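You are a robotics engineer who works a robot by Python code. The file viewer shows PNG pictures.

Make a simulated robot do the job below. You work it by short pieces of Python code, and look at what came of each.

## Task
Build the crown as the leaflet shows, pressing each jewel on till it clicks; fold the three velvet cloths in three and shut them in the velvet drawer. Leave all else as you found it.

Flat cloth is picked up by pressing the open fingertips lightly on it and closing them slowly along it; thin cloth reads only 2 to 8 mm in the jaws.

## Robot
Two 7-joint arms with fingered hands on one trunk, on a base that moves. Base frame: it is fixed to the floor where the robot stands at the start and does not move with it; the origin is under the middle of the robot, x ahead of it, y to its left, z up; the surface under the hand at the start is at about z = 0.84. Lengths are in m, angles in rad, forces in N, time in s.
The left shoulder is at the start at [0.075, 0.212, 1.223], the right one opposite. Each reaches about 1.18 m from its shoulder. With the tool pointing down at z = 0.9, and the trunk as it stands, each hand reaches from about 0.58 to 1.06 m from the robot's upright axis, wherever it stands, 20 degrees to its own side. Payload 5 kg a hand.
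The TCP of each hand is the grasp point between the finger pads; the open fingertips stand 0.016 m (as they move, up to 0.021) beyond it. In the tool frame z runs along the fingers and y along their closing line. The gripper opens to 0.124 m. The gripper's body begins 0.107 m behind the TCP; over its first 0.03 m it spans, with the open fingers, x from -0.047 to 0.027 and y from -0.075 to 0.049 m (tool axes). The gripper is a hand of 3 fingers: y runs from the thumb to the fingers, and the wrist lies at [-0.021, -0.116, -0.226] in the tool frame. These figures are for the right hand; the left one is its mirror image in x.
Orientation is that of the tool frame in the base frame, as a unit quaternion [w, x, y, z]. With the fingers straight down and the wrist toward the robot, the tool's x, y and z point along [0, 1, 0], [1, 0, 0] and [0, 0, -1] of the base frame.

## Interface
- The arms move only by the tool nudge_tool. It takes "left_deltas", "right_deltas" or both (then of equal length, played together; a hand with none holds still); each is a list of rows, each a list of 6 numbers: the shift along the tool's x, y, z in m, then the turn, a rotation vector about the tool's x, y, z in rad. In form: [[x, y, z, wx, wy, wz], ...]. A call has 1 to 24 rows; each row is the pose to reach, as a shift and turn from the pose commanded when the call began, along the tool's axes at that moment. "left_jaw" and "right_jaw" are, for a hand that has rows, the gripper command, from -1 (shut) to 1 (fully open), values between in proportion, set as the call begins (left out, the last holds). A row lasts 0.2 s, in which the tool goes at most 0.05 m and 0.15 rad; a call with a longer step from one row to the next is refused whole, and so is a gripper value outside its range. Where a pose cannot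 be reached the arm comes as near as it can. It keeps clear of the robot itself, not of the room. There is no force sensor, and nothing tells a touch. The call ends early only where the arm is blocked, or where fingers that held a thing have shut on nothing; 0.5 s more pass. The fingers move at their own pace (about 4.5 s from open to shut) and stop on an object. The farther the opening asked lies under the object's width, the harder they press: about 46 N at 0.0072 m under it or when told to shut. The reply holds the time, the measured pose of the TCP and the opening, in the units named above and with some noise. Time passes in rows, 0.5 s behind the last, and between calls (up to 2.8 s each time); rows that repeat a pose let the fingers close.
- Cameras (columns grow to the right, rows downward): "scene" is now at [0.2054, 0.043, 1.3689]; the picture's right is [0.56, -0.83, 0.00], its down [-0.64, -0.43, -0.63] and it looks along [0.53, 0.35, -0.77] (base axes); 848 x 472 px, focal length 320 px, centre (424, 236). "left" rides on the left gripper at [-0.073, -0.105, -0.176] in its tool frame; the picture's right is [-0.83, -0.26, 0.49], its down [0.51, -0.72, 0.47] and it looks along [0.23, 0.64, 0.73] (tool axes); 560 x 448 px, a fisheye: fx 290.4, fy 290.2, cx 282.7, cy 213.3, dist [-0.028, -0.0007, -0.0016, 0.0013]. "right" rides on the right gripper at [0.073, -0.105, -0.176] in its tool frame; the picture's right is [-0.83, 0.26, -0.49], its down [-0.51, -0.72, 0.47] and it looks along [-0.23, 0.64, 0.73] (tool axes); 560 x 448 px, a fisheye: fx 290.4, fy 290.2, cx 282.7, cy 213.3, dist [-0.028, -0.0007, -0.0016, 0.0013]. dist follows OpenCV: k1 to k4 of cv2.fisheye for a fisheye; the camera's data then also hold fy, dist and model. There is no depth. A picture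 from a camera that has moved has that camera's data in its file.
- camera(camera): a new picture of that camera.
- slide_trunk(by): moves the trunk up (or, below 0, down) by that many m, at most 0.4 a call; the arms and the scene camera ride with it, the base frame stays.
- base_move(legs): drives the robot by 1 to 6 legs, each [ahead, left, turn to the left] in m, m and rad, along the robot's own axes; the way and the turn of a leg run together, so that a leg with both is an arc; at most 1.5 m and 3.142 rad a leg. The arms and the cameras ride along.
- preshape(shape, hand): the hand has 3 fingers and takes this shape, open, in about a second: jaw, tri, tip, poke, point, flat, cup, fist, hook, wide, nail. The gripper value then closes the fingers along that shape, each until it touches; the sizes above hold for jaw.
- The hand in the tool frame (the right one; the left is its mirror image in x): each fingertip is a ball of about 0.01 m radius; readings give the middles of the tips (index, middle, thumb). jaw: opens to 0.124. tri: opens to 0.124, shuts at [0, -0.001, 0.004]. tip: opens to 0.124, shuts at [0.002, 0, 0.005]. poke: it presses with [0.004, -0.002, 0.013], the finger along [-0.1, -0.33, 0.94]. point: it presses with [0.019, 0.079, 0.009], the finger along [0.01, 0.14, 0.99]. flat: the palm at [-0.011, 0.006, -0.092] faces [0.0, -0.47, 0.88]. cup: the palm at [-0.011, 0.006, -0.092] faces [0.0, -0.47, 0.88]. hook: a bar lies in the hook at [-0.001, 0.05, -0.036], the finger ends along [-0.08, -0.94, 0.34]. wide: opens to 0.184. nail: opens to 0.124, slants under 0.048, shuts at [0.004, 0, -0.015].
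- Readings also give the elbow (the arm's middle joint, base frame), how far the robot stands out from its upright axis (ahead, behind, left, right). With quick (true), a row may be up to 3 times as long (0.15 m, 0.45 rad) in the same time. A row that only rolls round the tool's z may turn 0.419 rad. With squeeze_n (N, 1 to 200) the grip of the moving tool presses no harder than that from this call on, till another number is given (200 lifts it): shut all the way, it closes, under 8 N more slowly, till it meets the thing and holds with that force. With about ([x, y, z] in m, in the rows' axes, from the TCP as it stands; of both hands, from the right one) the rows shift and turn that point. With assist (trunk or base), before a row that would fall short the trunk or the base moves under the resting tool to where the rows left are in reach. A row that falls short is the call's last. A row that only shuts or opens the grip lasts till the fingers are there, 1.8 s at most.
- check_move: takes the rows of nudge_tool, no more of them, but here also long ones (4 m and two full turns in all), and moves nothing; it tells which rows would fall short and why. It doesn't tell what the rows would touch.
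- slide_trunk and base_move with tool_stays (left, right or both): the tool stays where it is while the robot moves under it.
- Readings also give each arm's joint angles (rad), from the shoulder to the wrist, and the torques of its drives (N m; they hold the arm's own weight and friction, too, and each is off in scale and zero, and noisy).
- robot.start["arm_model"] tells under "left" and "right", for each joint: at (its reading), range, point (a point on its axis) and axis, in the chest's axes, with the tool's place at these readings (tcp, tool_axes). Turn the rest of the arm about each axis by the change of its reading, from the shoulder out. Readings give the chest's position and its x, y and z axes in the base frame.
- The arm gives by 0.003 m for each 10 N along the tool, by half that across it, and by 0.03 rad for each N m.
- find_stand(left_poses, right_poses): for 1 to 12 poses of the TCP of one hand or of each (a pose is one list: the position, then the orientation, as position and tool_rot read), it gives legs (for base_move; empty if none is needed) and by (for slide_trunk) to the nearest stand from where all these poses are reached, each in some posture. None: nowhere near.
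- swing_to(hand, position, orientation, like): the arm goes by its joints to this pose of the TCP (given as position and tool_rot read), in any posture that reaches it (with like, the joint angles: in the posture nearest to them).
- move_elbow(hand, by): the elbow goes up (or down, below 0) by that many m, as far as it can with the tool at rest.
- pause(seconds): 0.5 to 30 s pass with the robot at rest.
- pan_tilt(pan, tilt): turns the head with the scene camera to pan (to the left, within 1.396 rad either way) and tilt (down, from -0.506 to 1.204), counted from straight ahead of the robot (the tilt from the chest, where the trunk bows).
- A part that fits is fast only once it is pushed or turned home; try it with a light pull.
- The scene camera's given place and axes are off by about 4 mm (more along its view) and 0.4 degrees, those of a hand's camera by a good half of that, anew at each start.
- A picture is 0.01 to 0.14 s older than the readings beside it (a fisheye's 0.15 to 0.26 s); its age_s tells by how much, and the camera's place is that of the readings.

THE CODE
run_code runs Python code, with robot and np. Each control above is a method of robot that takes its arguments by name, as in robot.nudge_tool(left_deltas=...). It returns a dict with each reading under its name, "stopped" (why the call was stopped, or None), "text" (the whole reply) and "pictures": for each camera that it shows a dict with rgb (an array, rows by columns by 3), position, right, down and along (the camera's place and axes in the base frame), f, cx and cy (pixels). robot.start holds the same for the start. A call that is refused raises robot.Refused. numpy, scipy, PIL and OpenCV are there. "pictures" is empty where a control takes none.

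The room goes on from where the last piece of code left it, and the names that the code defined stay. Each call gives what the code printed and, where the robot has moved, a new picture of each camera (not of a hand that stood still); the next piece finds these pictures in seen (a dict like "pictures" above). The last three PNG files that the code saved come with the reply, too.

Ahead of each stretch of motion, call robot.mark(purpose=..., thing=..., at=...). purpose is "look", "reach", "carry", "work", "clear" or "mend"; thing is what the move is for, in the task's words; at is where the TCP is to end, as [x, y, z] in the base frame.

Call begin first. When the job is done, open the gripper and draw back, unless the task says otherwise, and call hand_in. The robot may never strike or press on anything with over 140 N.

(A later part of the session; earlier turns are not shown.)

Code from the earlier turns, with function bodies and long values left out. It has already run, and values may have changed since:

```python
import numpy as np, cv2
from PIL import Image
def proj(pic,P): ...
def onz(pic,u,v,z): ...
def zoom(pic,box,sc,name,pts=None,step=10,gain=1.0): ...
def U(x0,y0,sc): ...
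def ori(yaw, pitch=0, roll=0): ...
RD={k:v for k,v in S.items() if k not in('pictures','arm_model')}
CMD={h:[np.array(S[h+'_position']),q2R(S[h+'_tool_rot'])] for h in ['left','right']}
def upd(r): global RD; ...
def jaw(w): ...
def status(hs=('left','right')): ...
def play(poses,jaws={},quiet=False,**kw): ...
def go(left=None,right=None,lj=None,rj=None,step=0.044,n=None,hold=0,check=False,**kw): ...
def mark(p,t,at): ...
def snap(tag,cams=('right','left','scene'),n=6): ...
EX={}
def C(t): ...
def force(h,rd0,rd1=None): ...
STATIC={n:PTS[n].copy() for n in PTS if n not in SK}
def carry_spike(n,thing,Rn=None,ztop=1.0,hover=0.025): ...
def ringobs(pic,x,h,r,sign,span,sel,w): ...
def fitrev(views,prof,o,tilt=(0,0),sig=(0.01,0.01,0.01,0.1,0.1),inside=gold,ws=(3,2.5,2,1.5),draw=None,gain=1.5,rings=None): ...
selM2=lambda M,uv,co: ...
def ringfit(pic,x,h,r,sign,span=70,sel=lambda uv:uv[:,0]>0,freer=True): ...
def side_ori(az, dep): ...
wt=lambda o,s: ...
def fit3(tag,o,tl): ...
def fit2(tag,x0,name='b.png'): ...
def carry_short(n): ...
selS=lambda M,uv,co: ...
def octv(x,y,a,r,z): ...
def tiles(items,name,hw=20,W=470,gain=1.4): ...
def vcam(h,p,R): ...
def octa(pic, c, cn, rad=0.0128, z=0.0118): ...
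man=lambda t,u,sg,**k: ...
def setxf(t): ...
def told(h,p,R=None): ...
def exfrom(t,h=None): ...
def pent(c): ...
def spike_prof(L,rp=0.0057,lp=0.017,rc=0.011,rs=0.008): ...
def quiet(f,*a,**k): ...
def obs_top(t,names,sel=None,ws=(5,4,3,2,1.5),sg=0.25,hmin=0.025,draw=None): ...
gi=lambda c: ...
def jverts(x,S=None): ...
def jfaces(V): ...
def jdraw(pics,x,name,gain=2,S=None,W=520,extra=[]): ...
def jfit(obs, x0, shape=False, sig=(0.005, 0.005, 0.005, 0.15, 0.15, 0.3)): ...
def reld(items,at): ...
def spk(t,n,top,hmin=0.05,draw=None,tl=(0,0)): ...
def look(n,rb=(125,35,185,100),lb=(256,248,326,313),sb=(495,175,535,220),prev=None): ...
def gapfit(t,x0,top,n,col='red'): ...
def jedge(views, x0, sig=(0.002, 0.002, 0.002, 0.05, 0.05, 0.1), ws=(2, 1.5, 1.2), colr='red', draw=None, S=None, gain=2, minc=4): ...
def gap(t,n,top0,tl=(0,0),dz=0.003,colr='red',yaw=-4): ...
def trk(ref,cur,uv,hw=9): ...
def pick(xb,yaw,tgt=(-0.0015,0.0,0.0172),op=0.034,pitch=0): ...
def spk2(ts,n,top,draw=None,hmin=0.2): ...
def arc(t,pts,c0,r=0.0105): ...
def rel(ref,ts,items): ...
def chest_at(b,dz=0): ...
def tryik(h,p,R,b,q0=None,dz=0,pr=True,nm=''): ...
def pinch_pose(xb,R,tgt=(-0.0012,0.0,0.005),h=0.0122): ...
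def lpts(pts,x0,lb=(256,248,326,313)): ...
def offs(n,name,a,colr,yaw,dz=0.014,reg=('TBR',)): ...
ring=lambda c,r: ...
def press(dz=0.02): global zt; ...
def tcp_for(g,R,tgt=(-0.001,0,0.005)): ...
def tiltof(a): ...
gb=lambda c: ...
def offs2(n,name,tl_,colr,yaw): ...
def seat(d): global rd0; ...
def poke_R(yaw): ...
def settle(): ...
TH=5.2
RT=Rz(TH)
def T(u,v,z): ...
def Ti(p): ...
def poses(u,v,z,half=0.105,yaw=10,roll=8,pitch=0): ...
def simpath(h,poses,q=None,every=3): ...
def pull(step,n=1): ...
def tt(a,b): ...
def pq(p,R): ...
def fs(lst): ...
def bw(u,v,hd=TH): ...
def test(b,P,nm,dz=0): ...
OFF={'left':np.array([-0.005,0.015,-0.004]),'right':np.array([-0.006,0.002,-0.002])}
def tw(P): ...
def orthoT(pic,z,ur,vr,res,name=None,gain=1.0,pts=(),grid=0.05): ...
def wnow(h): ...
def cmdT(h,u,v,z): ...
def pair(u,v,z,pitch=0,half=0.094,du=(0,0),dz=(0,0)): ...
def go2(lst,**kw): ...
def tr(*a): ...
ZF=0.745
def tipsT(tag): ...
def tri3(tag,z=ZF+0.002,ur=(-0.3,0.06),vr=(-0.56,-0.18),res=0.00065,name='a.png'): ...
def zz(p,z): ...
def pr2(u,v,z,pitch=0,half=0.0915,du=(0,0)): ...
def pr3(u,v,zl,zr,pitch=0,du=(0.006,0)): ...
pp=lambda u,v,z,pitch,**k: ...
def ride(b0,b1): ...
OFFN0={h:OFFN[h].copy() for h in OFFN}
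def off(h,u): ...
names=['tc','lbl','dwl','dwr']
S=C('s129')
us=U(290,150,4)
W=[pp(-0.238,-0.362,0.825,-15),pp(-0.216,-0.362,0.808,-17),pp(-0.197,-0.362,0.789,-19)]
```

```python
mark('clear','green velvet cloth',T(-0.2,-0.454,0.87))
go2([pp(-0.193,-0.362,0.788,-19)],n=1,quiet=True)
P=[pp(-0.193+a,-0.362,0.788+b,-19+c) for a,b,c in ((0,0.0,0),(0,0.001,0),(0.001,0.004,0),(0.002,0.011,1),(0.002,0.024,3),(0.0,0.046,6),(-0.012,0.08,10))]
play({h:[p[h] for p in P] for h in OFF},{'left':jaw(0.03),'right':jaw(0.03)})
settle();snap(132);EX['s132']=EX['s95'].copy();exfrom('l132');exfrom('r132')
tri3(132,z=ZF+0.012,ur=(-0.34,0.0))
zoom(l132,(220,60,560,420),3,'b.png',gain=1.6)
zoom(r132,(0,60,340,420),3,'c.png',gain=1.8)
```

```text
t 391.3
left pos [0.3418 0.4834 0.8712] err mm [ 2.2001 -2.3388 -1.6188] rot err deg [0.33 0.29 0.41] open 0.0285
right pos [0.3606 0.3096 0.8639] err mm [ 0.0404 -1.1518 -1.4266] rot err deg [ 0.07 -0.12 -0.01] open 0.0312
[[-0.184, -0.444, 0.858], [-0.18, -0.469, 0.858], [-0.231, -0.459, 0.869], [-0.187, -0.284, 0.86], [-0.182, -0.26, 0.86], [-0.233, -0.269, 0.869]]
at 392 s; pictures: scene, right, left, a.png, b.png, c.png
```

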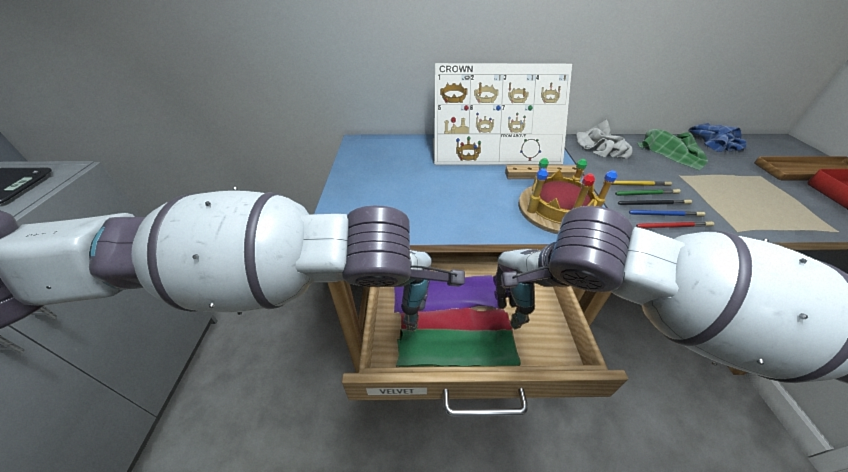

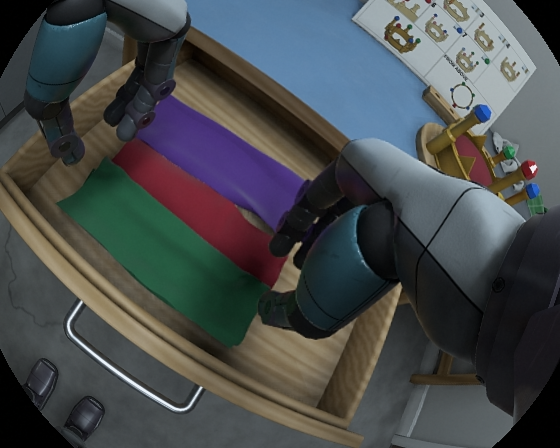

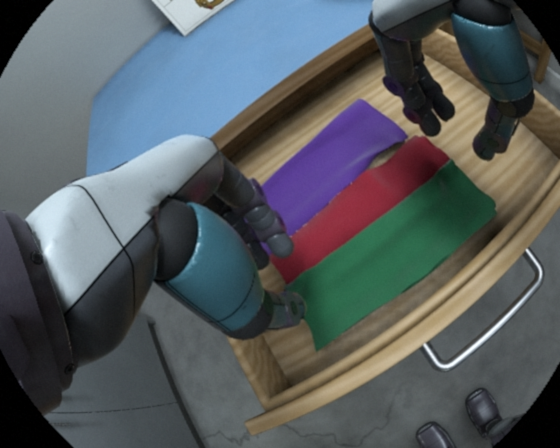

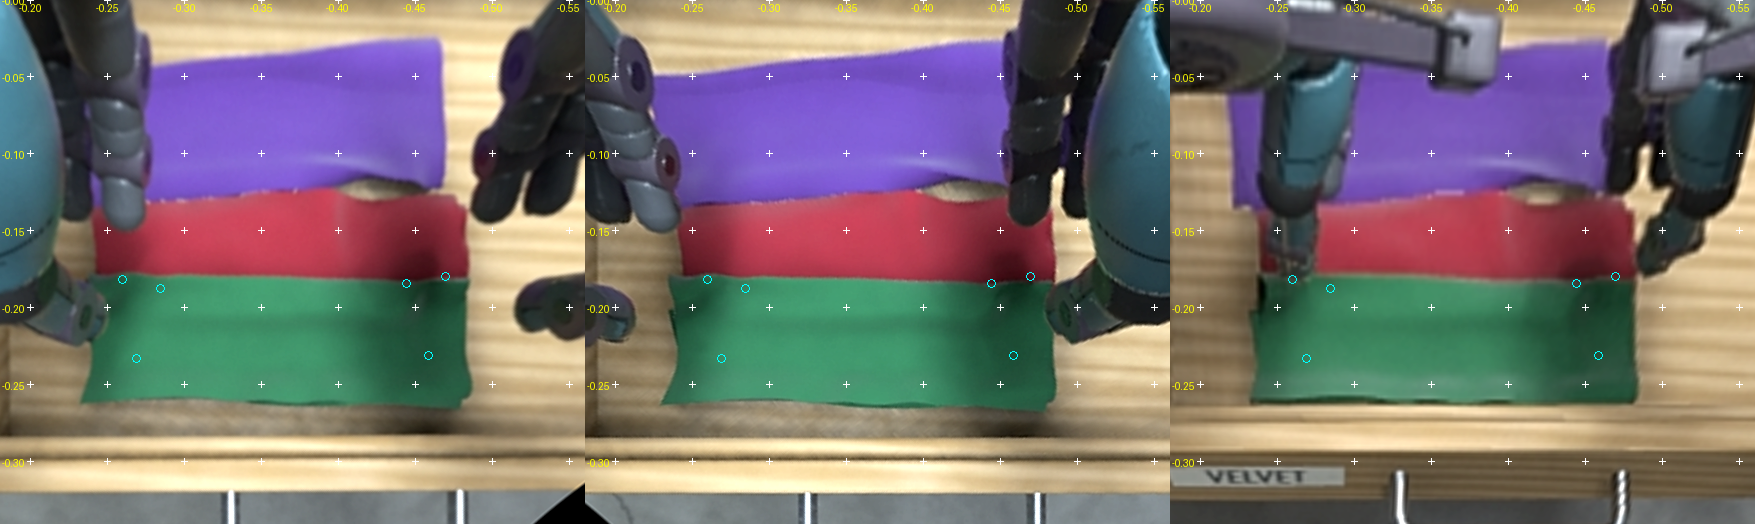

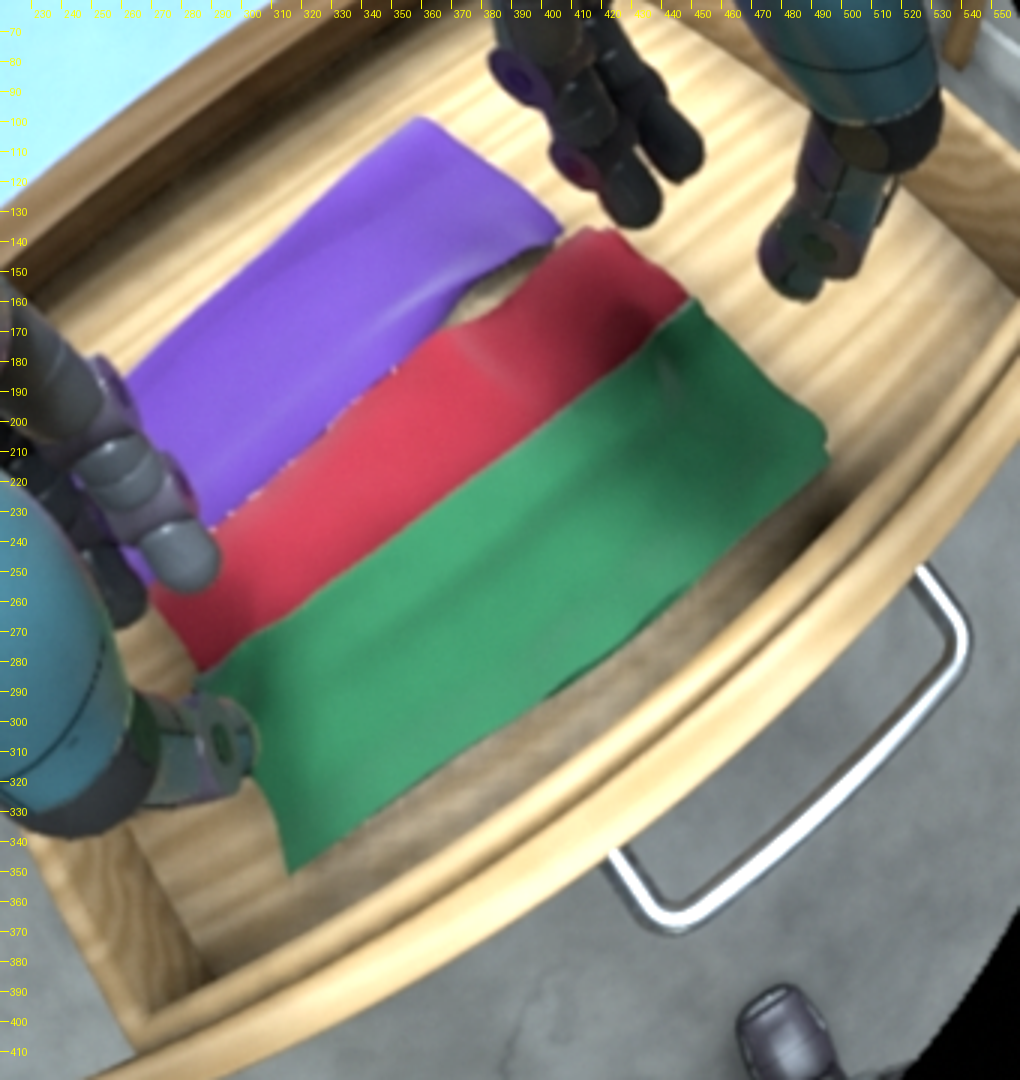

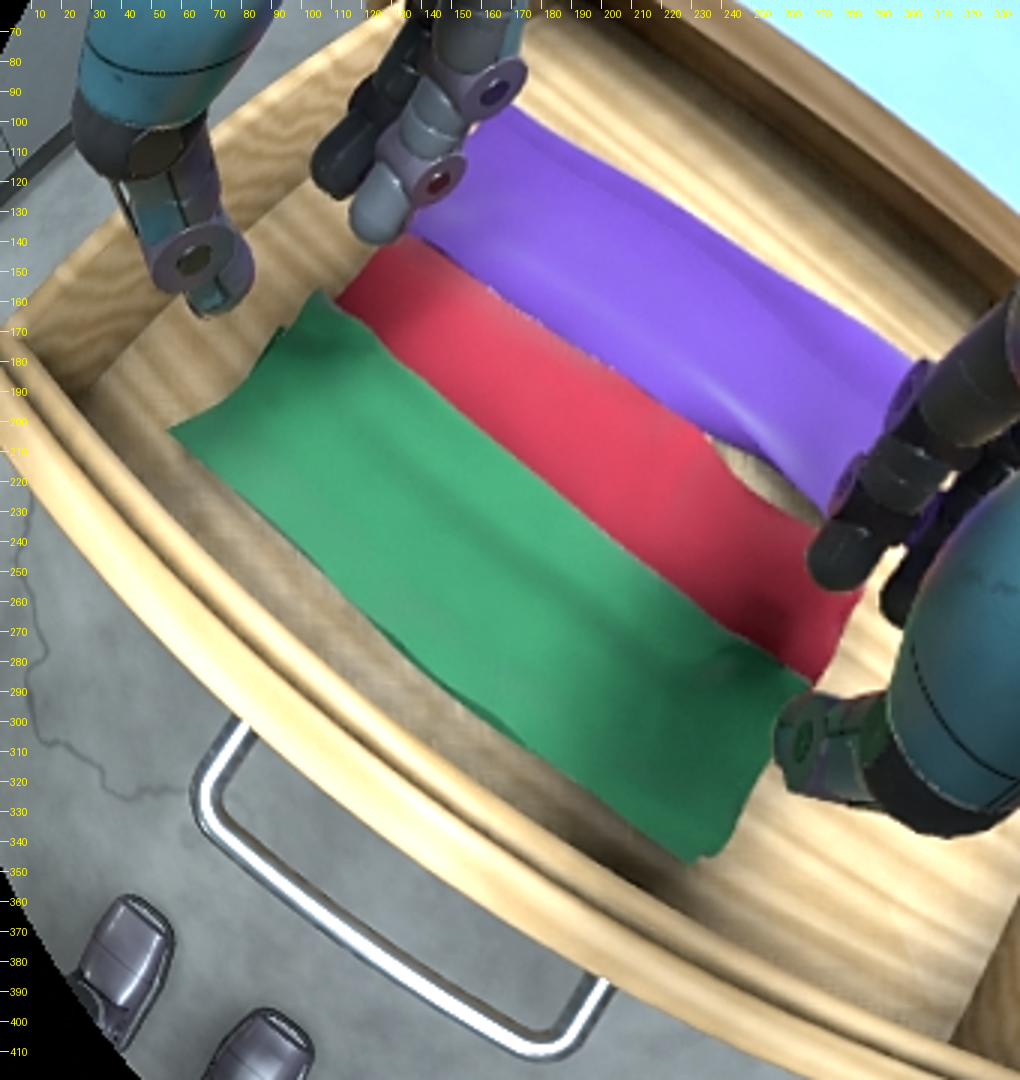

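```python
u=U(0,0,3)
print('far right',tr((C('l111'),*u(1553,924)),(C('r111'),*u(457,1184))))
print('flap corner',tr((C('l111'),*u(1612,990)),(C('r111'),*u(425,1265))))
def enh(tag,name,z=ZF+0.01,ur=(-0.15,0.0),vr=(-0.5,-0.2),res=0.0003):
    a=np.array(orthoT(C(tag),z,ur,vr,res)).astype(float); g=a[...,2]; m=(a[...,2]>a[...,1]*1.5)
    lo,hi=np.percentile(g[m],[2,99.5]); o=np.clip((g-lo+10)/(hi-lo+10)*255,0,255); o=np.stack([o]*3,-1); o[~m]=a[~m]*0.7
    return o.astype(np.uint8)
Image.fromarray(np.vstack([np.hstack([enh('l132',0),enh('l130',0)]),np.hstack([enh('r128',0) if 'r128' in EX else enh('r129',0),enh('l127',0)])])).save('a.png')
zoom(l132,(300,80,430,200),9,'b.png',gain=1.5)
zoom(r127,(90,330,260,448),8,'c.png',gain=1.8)
```

```text
far right (array([-0.0208, -0.4648,  0.7509]), [0.0001, 0.0001])
flap corner (array([-0.0578, -0.4669,  0.7491]), [0.0008, 0.0008])
at 392 s; pictures: a.png, b.png, c.png
```

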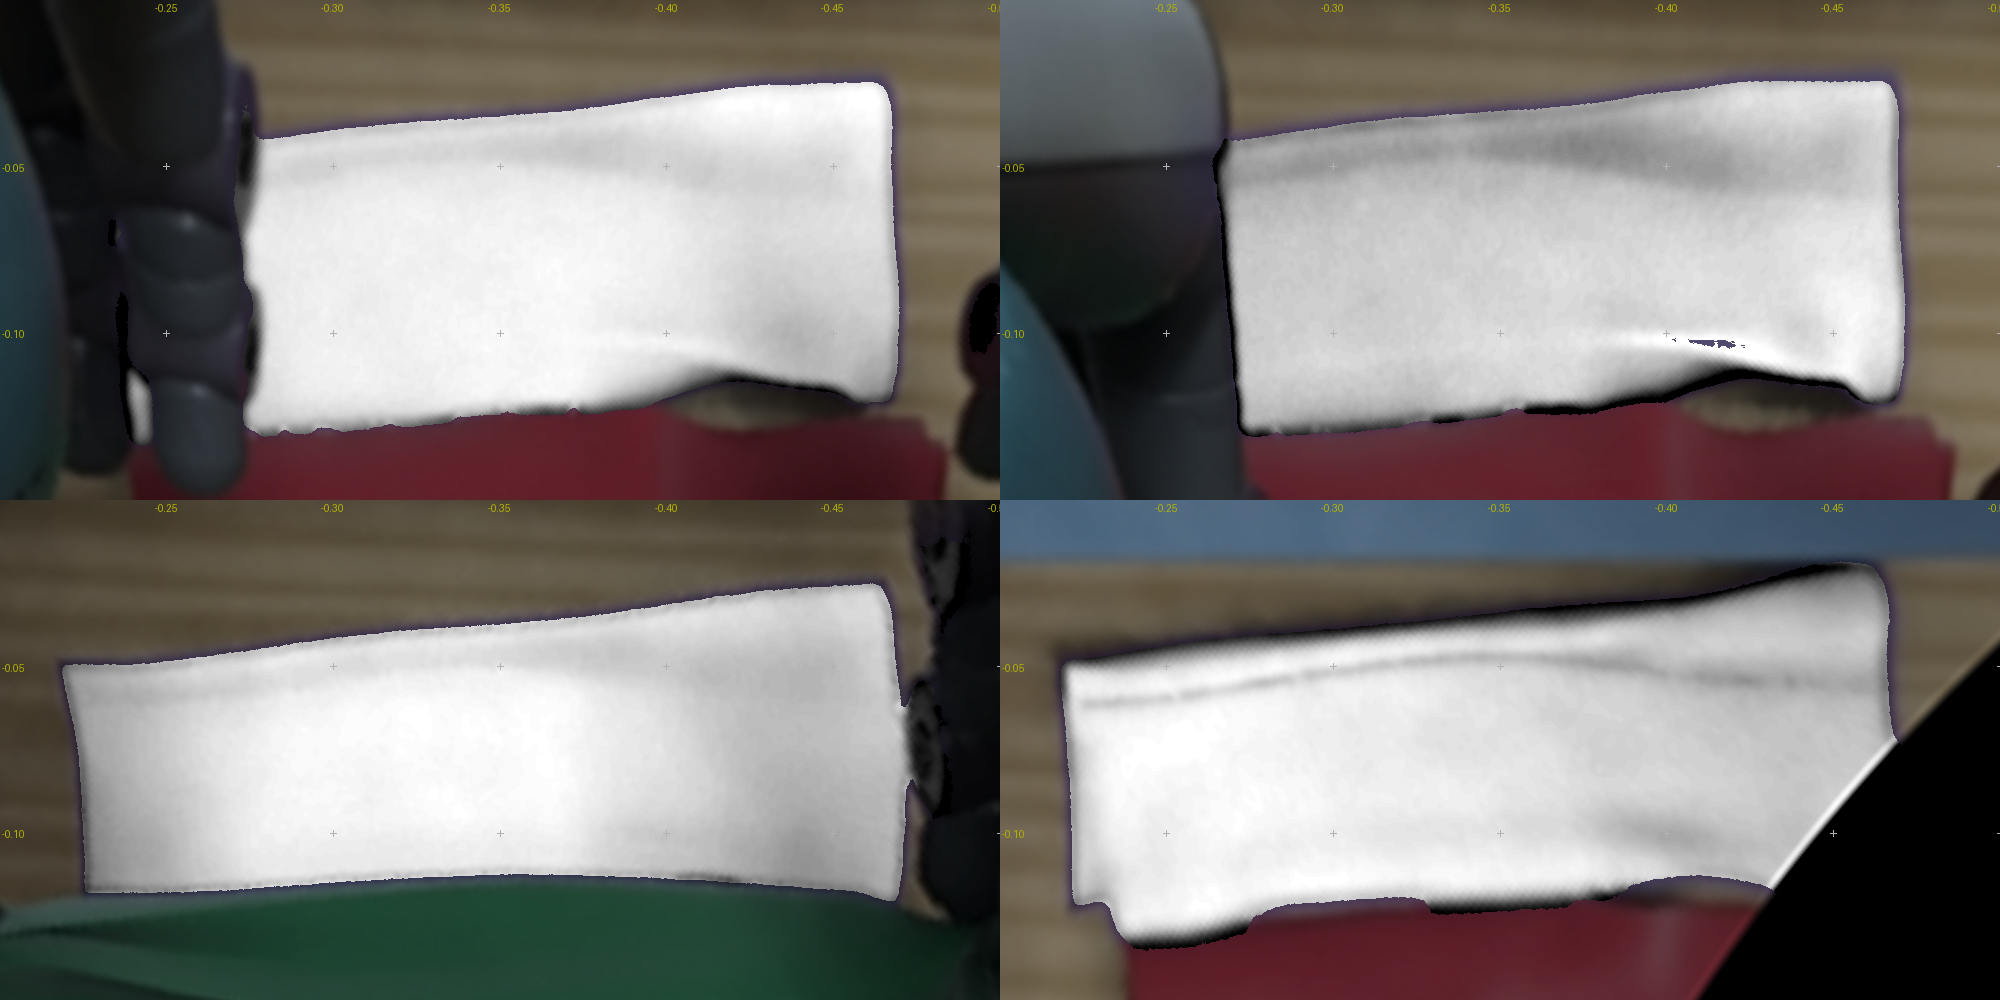

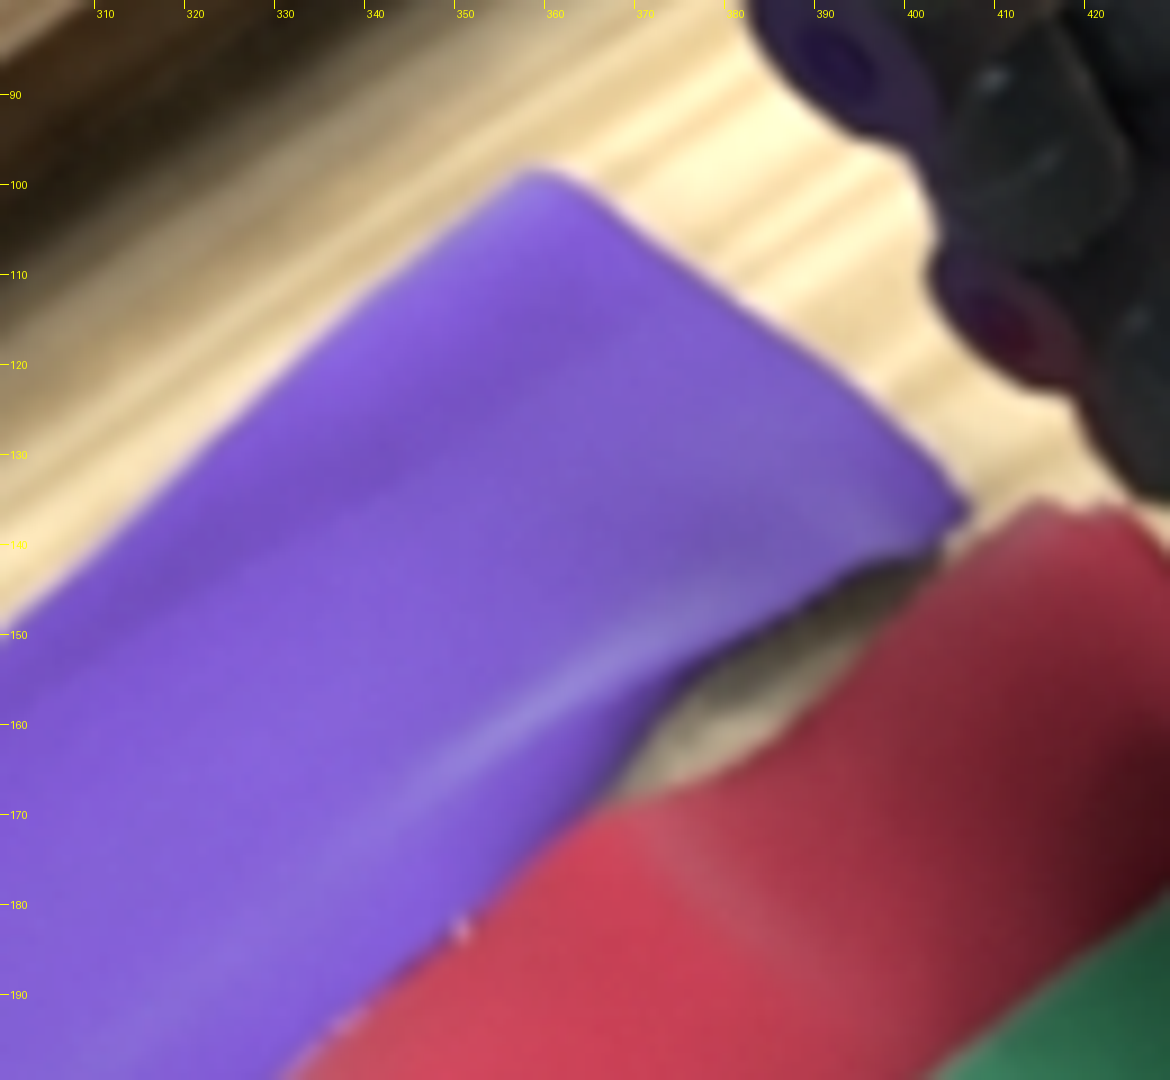

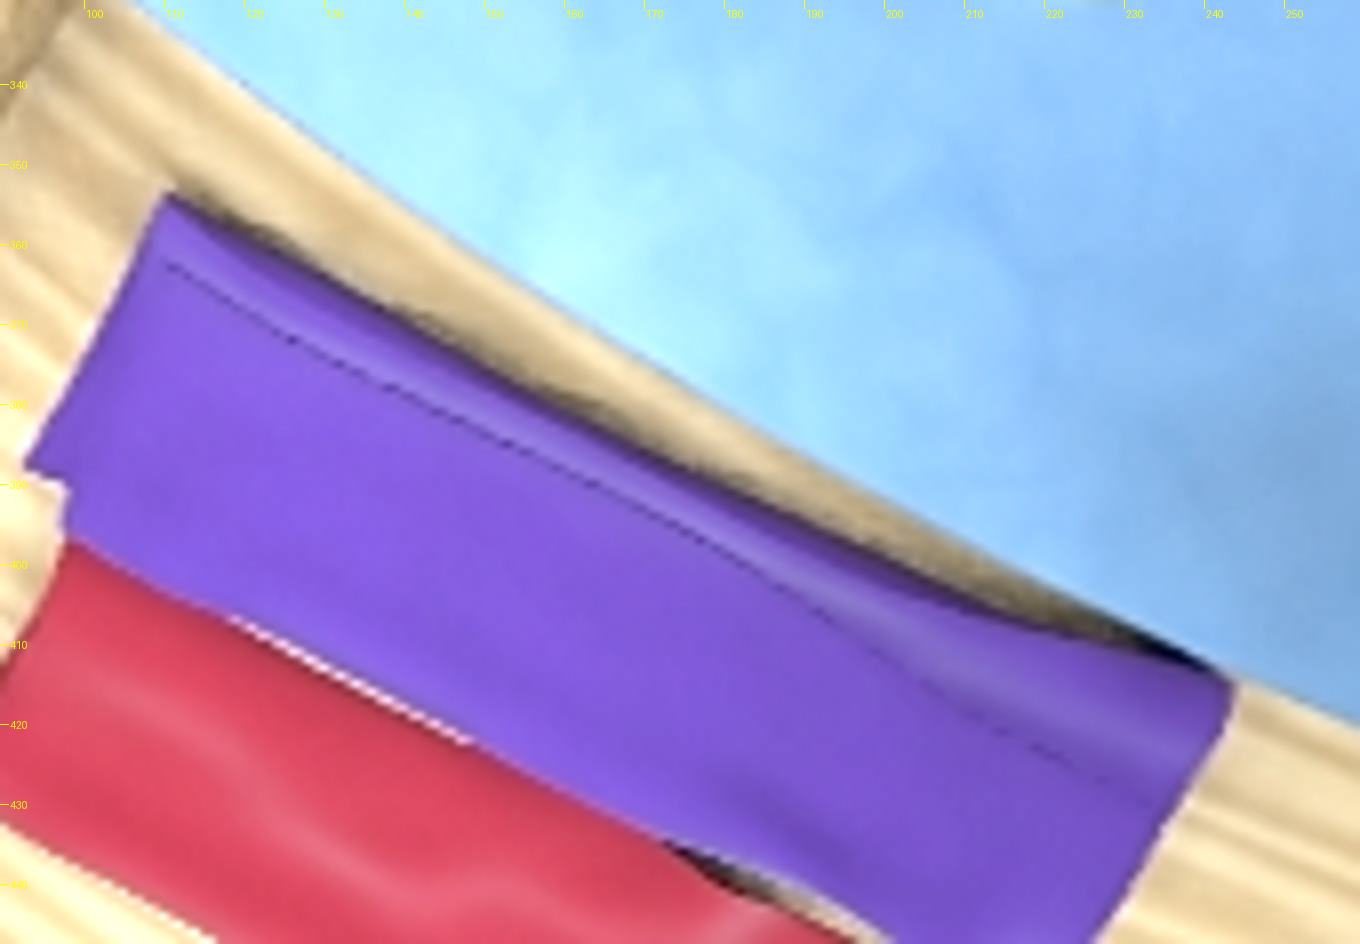

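```python
mark('mend','purple velvet cloth',T(-0.045,-0.448,0.764))
r=robot.preshape(shape='poke',hand='right');upd(r);print(RD['right_fingertips'],RD['right_opening']);status()
for pt in (20,25,30,35):
    R=ori(TH+5,pt);print(pt,[(RT.T@R@np.array(f)).round(3).tolist() for f in RD['right_fingertips']],'wrist',(RT.T@R@np.array([-0.021,-0.116,-0.226])).round(3),'cam',(RT.T@R@np.array([0.073,-0.105,-0.176])).round(3))
```

```text
[[0.0045, 0.0066, 0.0055], [-0.013, -0.004, -0.05], [0.0132, 0.0003, -0.0472]] 0.0
left pos [0.3415 0.4834 0.8713] err mm [ 1.9001 -2.3388 -1.5188] rot err deg [0.33 0.29 0.41] open 0.0285
right pos [0.3603 0.3096 0.8644] err mm [-0.2596 -1.1518 -0.9266] rot err deg [ 0.07 -0.12 -0.01] open 0.0
20 [[0.008, 0.005, -0.003], [-0.02, -0.015, 0.046], [-0.017, 0.012, 0.044]] wrist [-0.184 -0.037  0.173] cam [-0.165  0.059  0.129]
25 [[0.008, 0.005, -0.002], [-0.024, -0.015, 0.044], [-0.021, 0.011, 0.043]] wrist [-0.198 -0.038  0.156] cam [-0.175  0.058  0.115]
30 [[0.008, 0.005, -0.001], [-0.027, -0.015, 0.041], [-0.024, 0.011, 0.041]] wrist [-0.211 -0.04   0.138] cam [-0.185  0.057  0.1  ]
35 [[0.008, 0.005, -0.001], [-0.031, -0.016, 0.039], [-0.028, 0.011, 0.039]] wrist [-0.222 -0.04   0.119] cam [-0.193  0.056  0.084]
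at 393 s; pictures: scene, right
```

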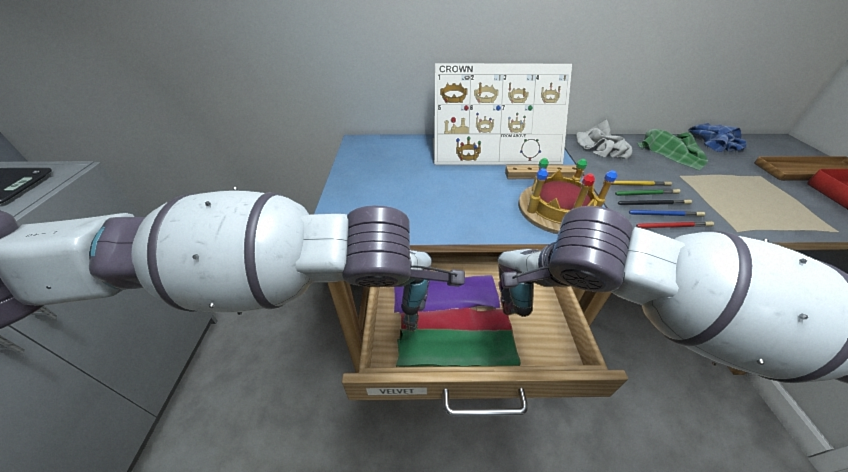

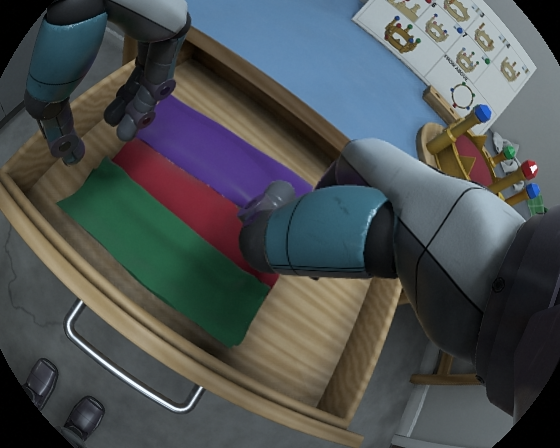

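```python
RP=ori(TH+5,28);oR=OFFN0['right']
pz=lambda u,z,v=-0.453: zz(T(u,v,0)-oR,z)
go(right=[(pz(-0.14,0.835),ori(TH+6,10)),(pz(-0.09,0.79),ori(TH+5,25)),(pz(-0.081,0.772),RP)],step=0.025,quiet=True)
l0=RD['right_position'][2]-CMD['right'][0][2];rd0=dict(RD)
play({'right':[(pz(-0.081,z),RP) for z in (0.766,0.762,0.7595)]})
print(l0,RD['right_fingertips']);force('right',rd0)
snap(133);EX['s133']=EX['s95'].copy();EX['l133']=EX['l132'].copy();exfrom('r133')
zoom(l133,(290,60,470,220),7,'b.png',gain=1.6)
zoom(r133,(130,160,350,340),6,'c.png',gain=1.9)
print(tipsT(133)[0])
```

```text
t 397.8
right pos [0.4849 0.3228 0.7608] err mm [ 1.0101 -0.7231  1.3   ] rot err deg [ 0.01 -0.03  0.17] open 0.0
-0.000700000000000145 [[0.0051, 0.0018, 0.004], [-0.014, -0.0039, -0.0576], [0.0085, -0.0037, -0.0497]]
push force on the world ~ [-1.6 -0.4 -3.2] dtau [-3.59  0.46 -2.06 -0.86  0.57 -0.1  -0.03]
[-0.0779 -0.4489  0.7603]
at 398 s; pictures: scene, right, b.png, c.png
```

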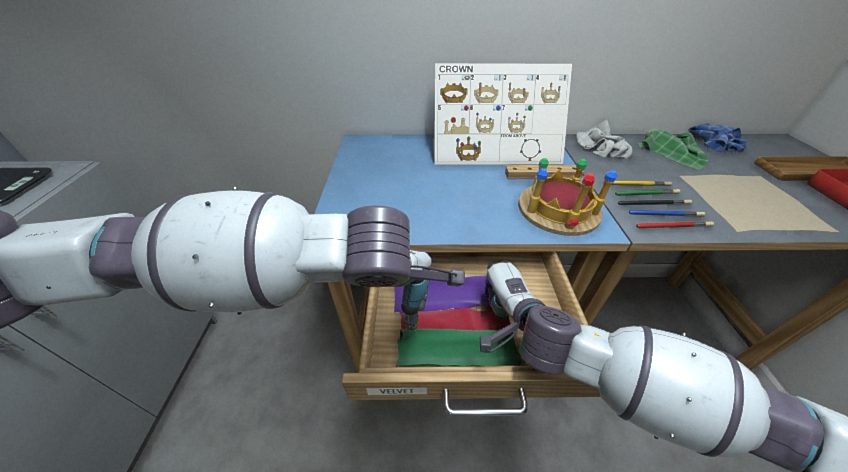

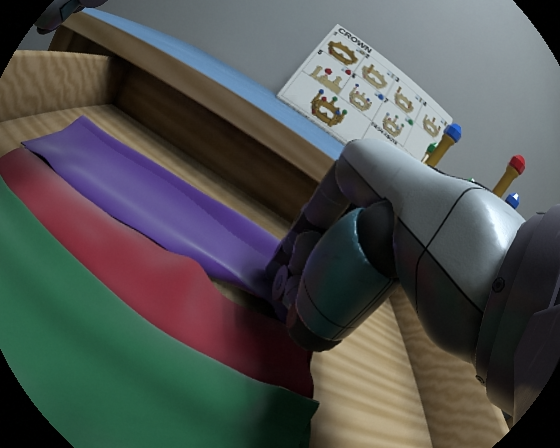

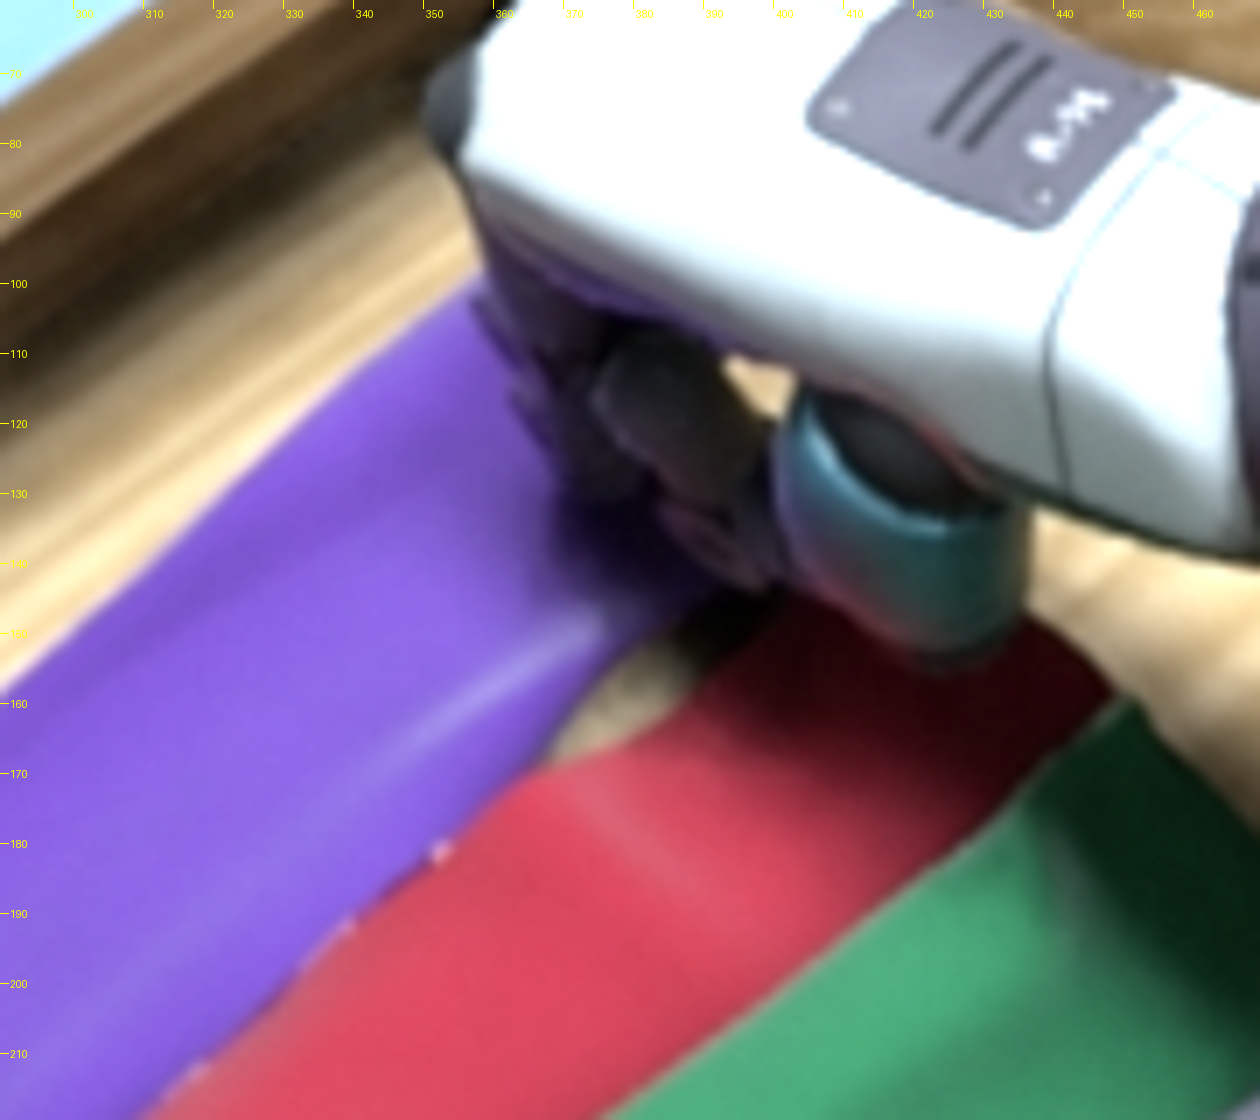

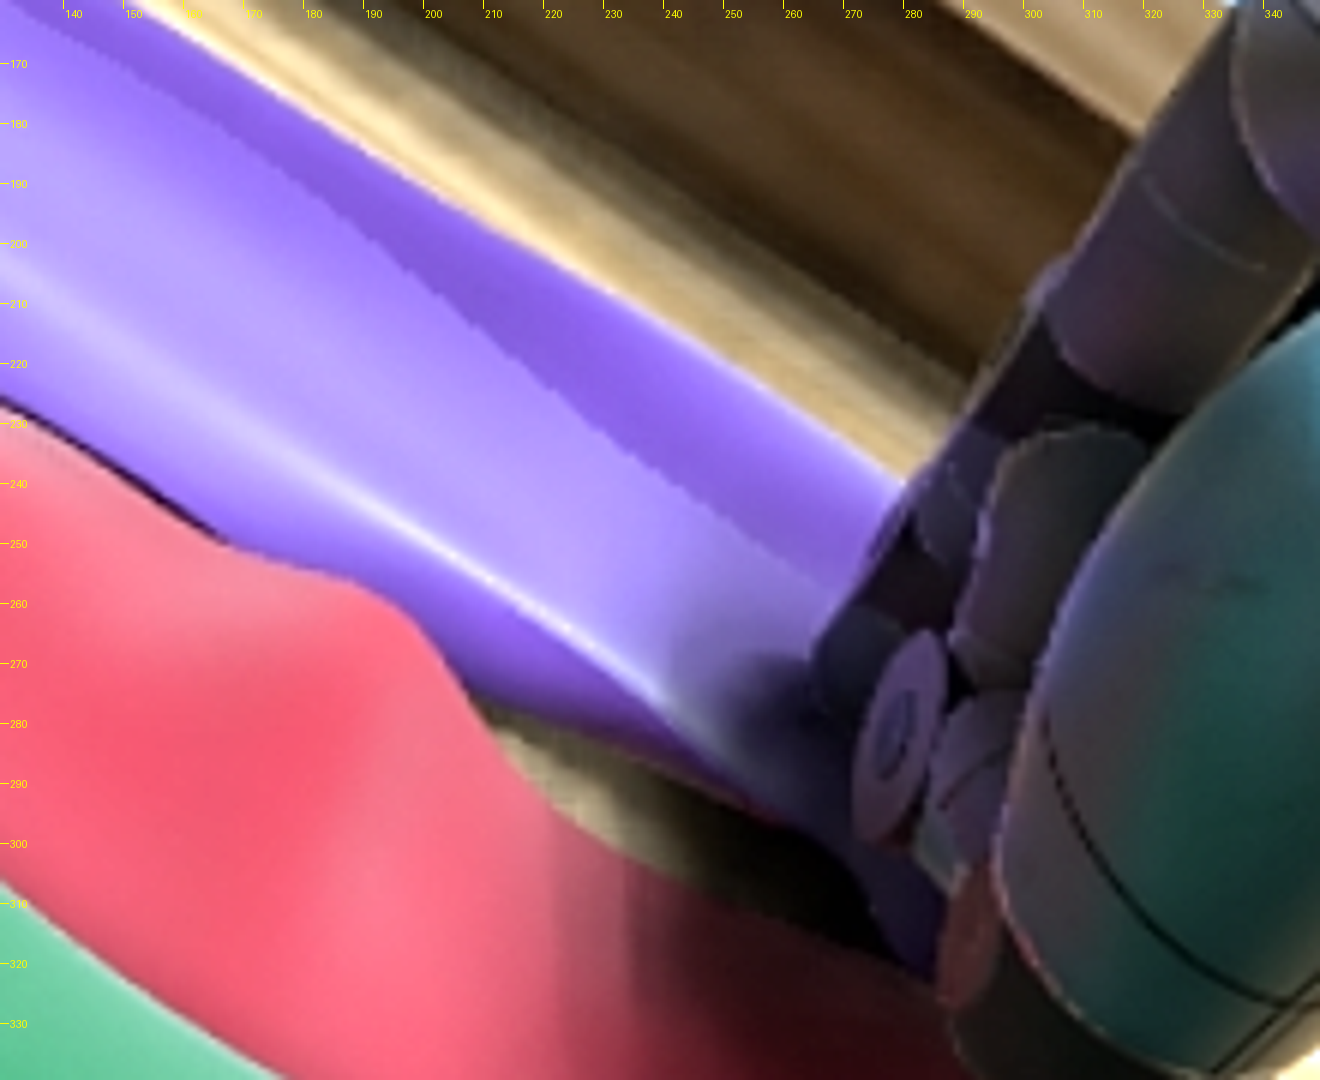

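```python
play({'right':[(pz(u_,0.7598),RP) for u_ in (-0.077,-0.071,-0.065)]})
force('right',rd0);settle()
snap(134);EX['s134']=EX['s95'].copy();EX['l134']=EX['l132'].copy();exfrom('r134')
print(tipsT(134)[0])
def pan(t,g,z=ZF+0.006): return np.array(orthoT(C(t),z,(-0.17,0.03),(-0.5,-0.2),0.0004,gain=g))
Image.fromarray(np.vstack([np.hstack([pan('l133',1.6),pan('r133',1.8)]),np.hstack([pan('l134',1.6),pan('r134',1.8)])])).save('a.png')
zoom(r134,(130,160,350,340),6,'c.png',gain=1.9)
```

```text
t 398.8
right pos [0.5006 0.3251 0.761 ] err mm [0.7759 0.1268 1.2   ] rot err deg [0.06 0.07 0.27] open 0.0
push force on the world ~ [ 1.  -0.1 -3.6] dtau [-2.13  0.16 -1.14 -1.59  0.52 -0.23 -0.2 ]
[-0.063  -0.4493  0.7606]
at 399 s; pictures: scene, right, a.png, c.png
```

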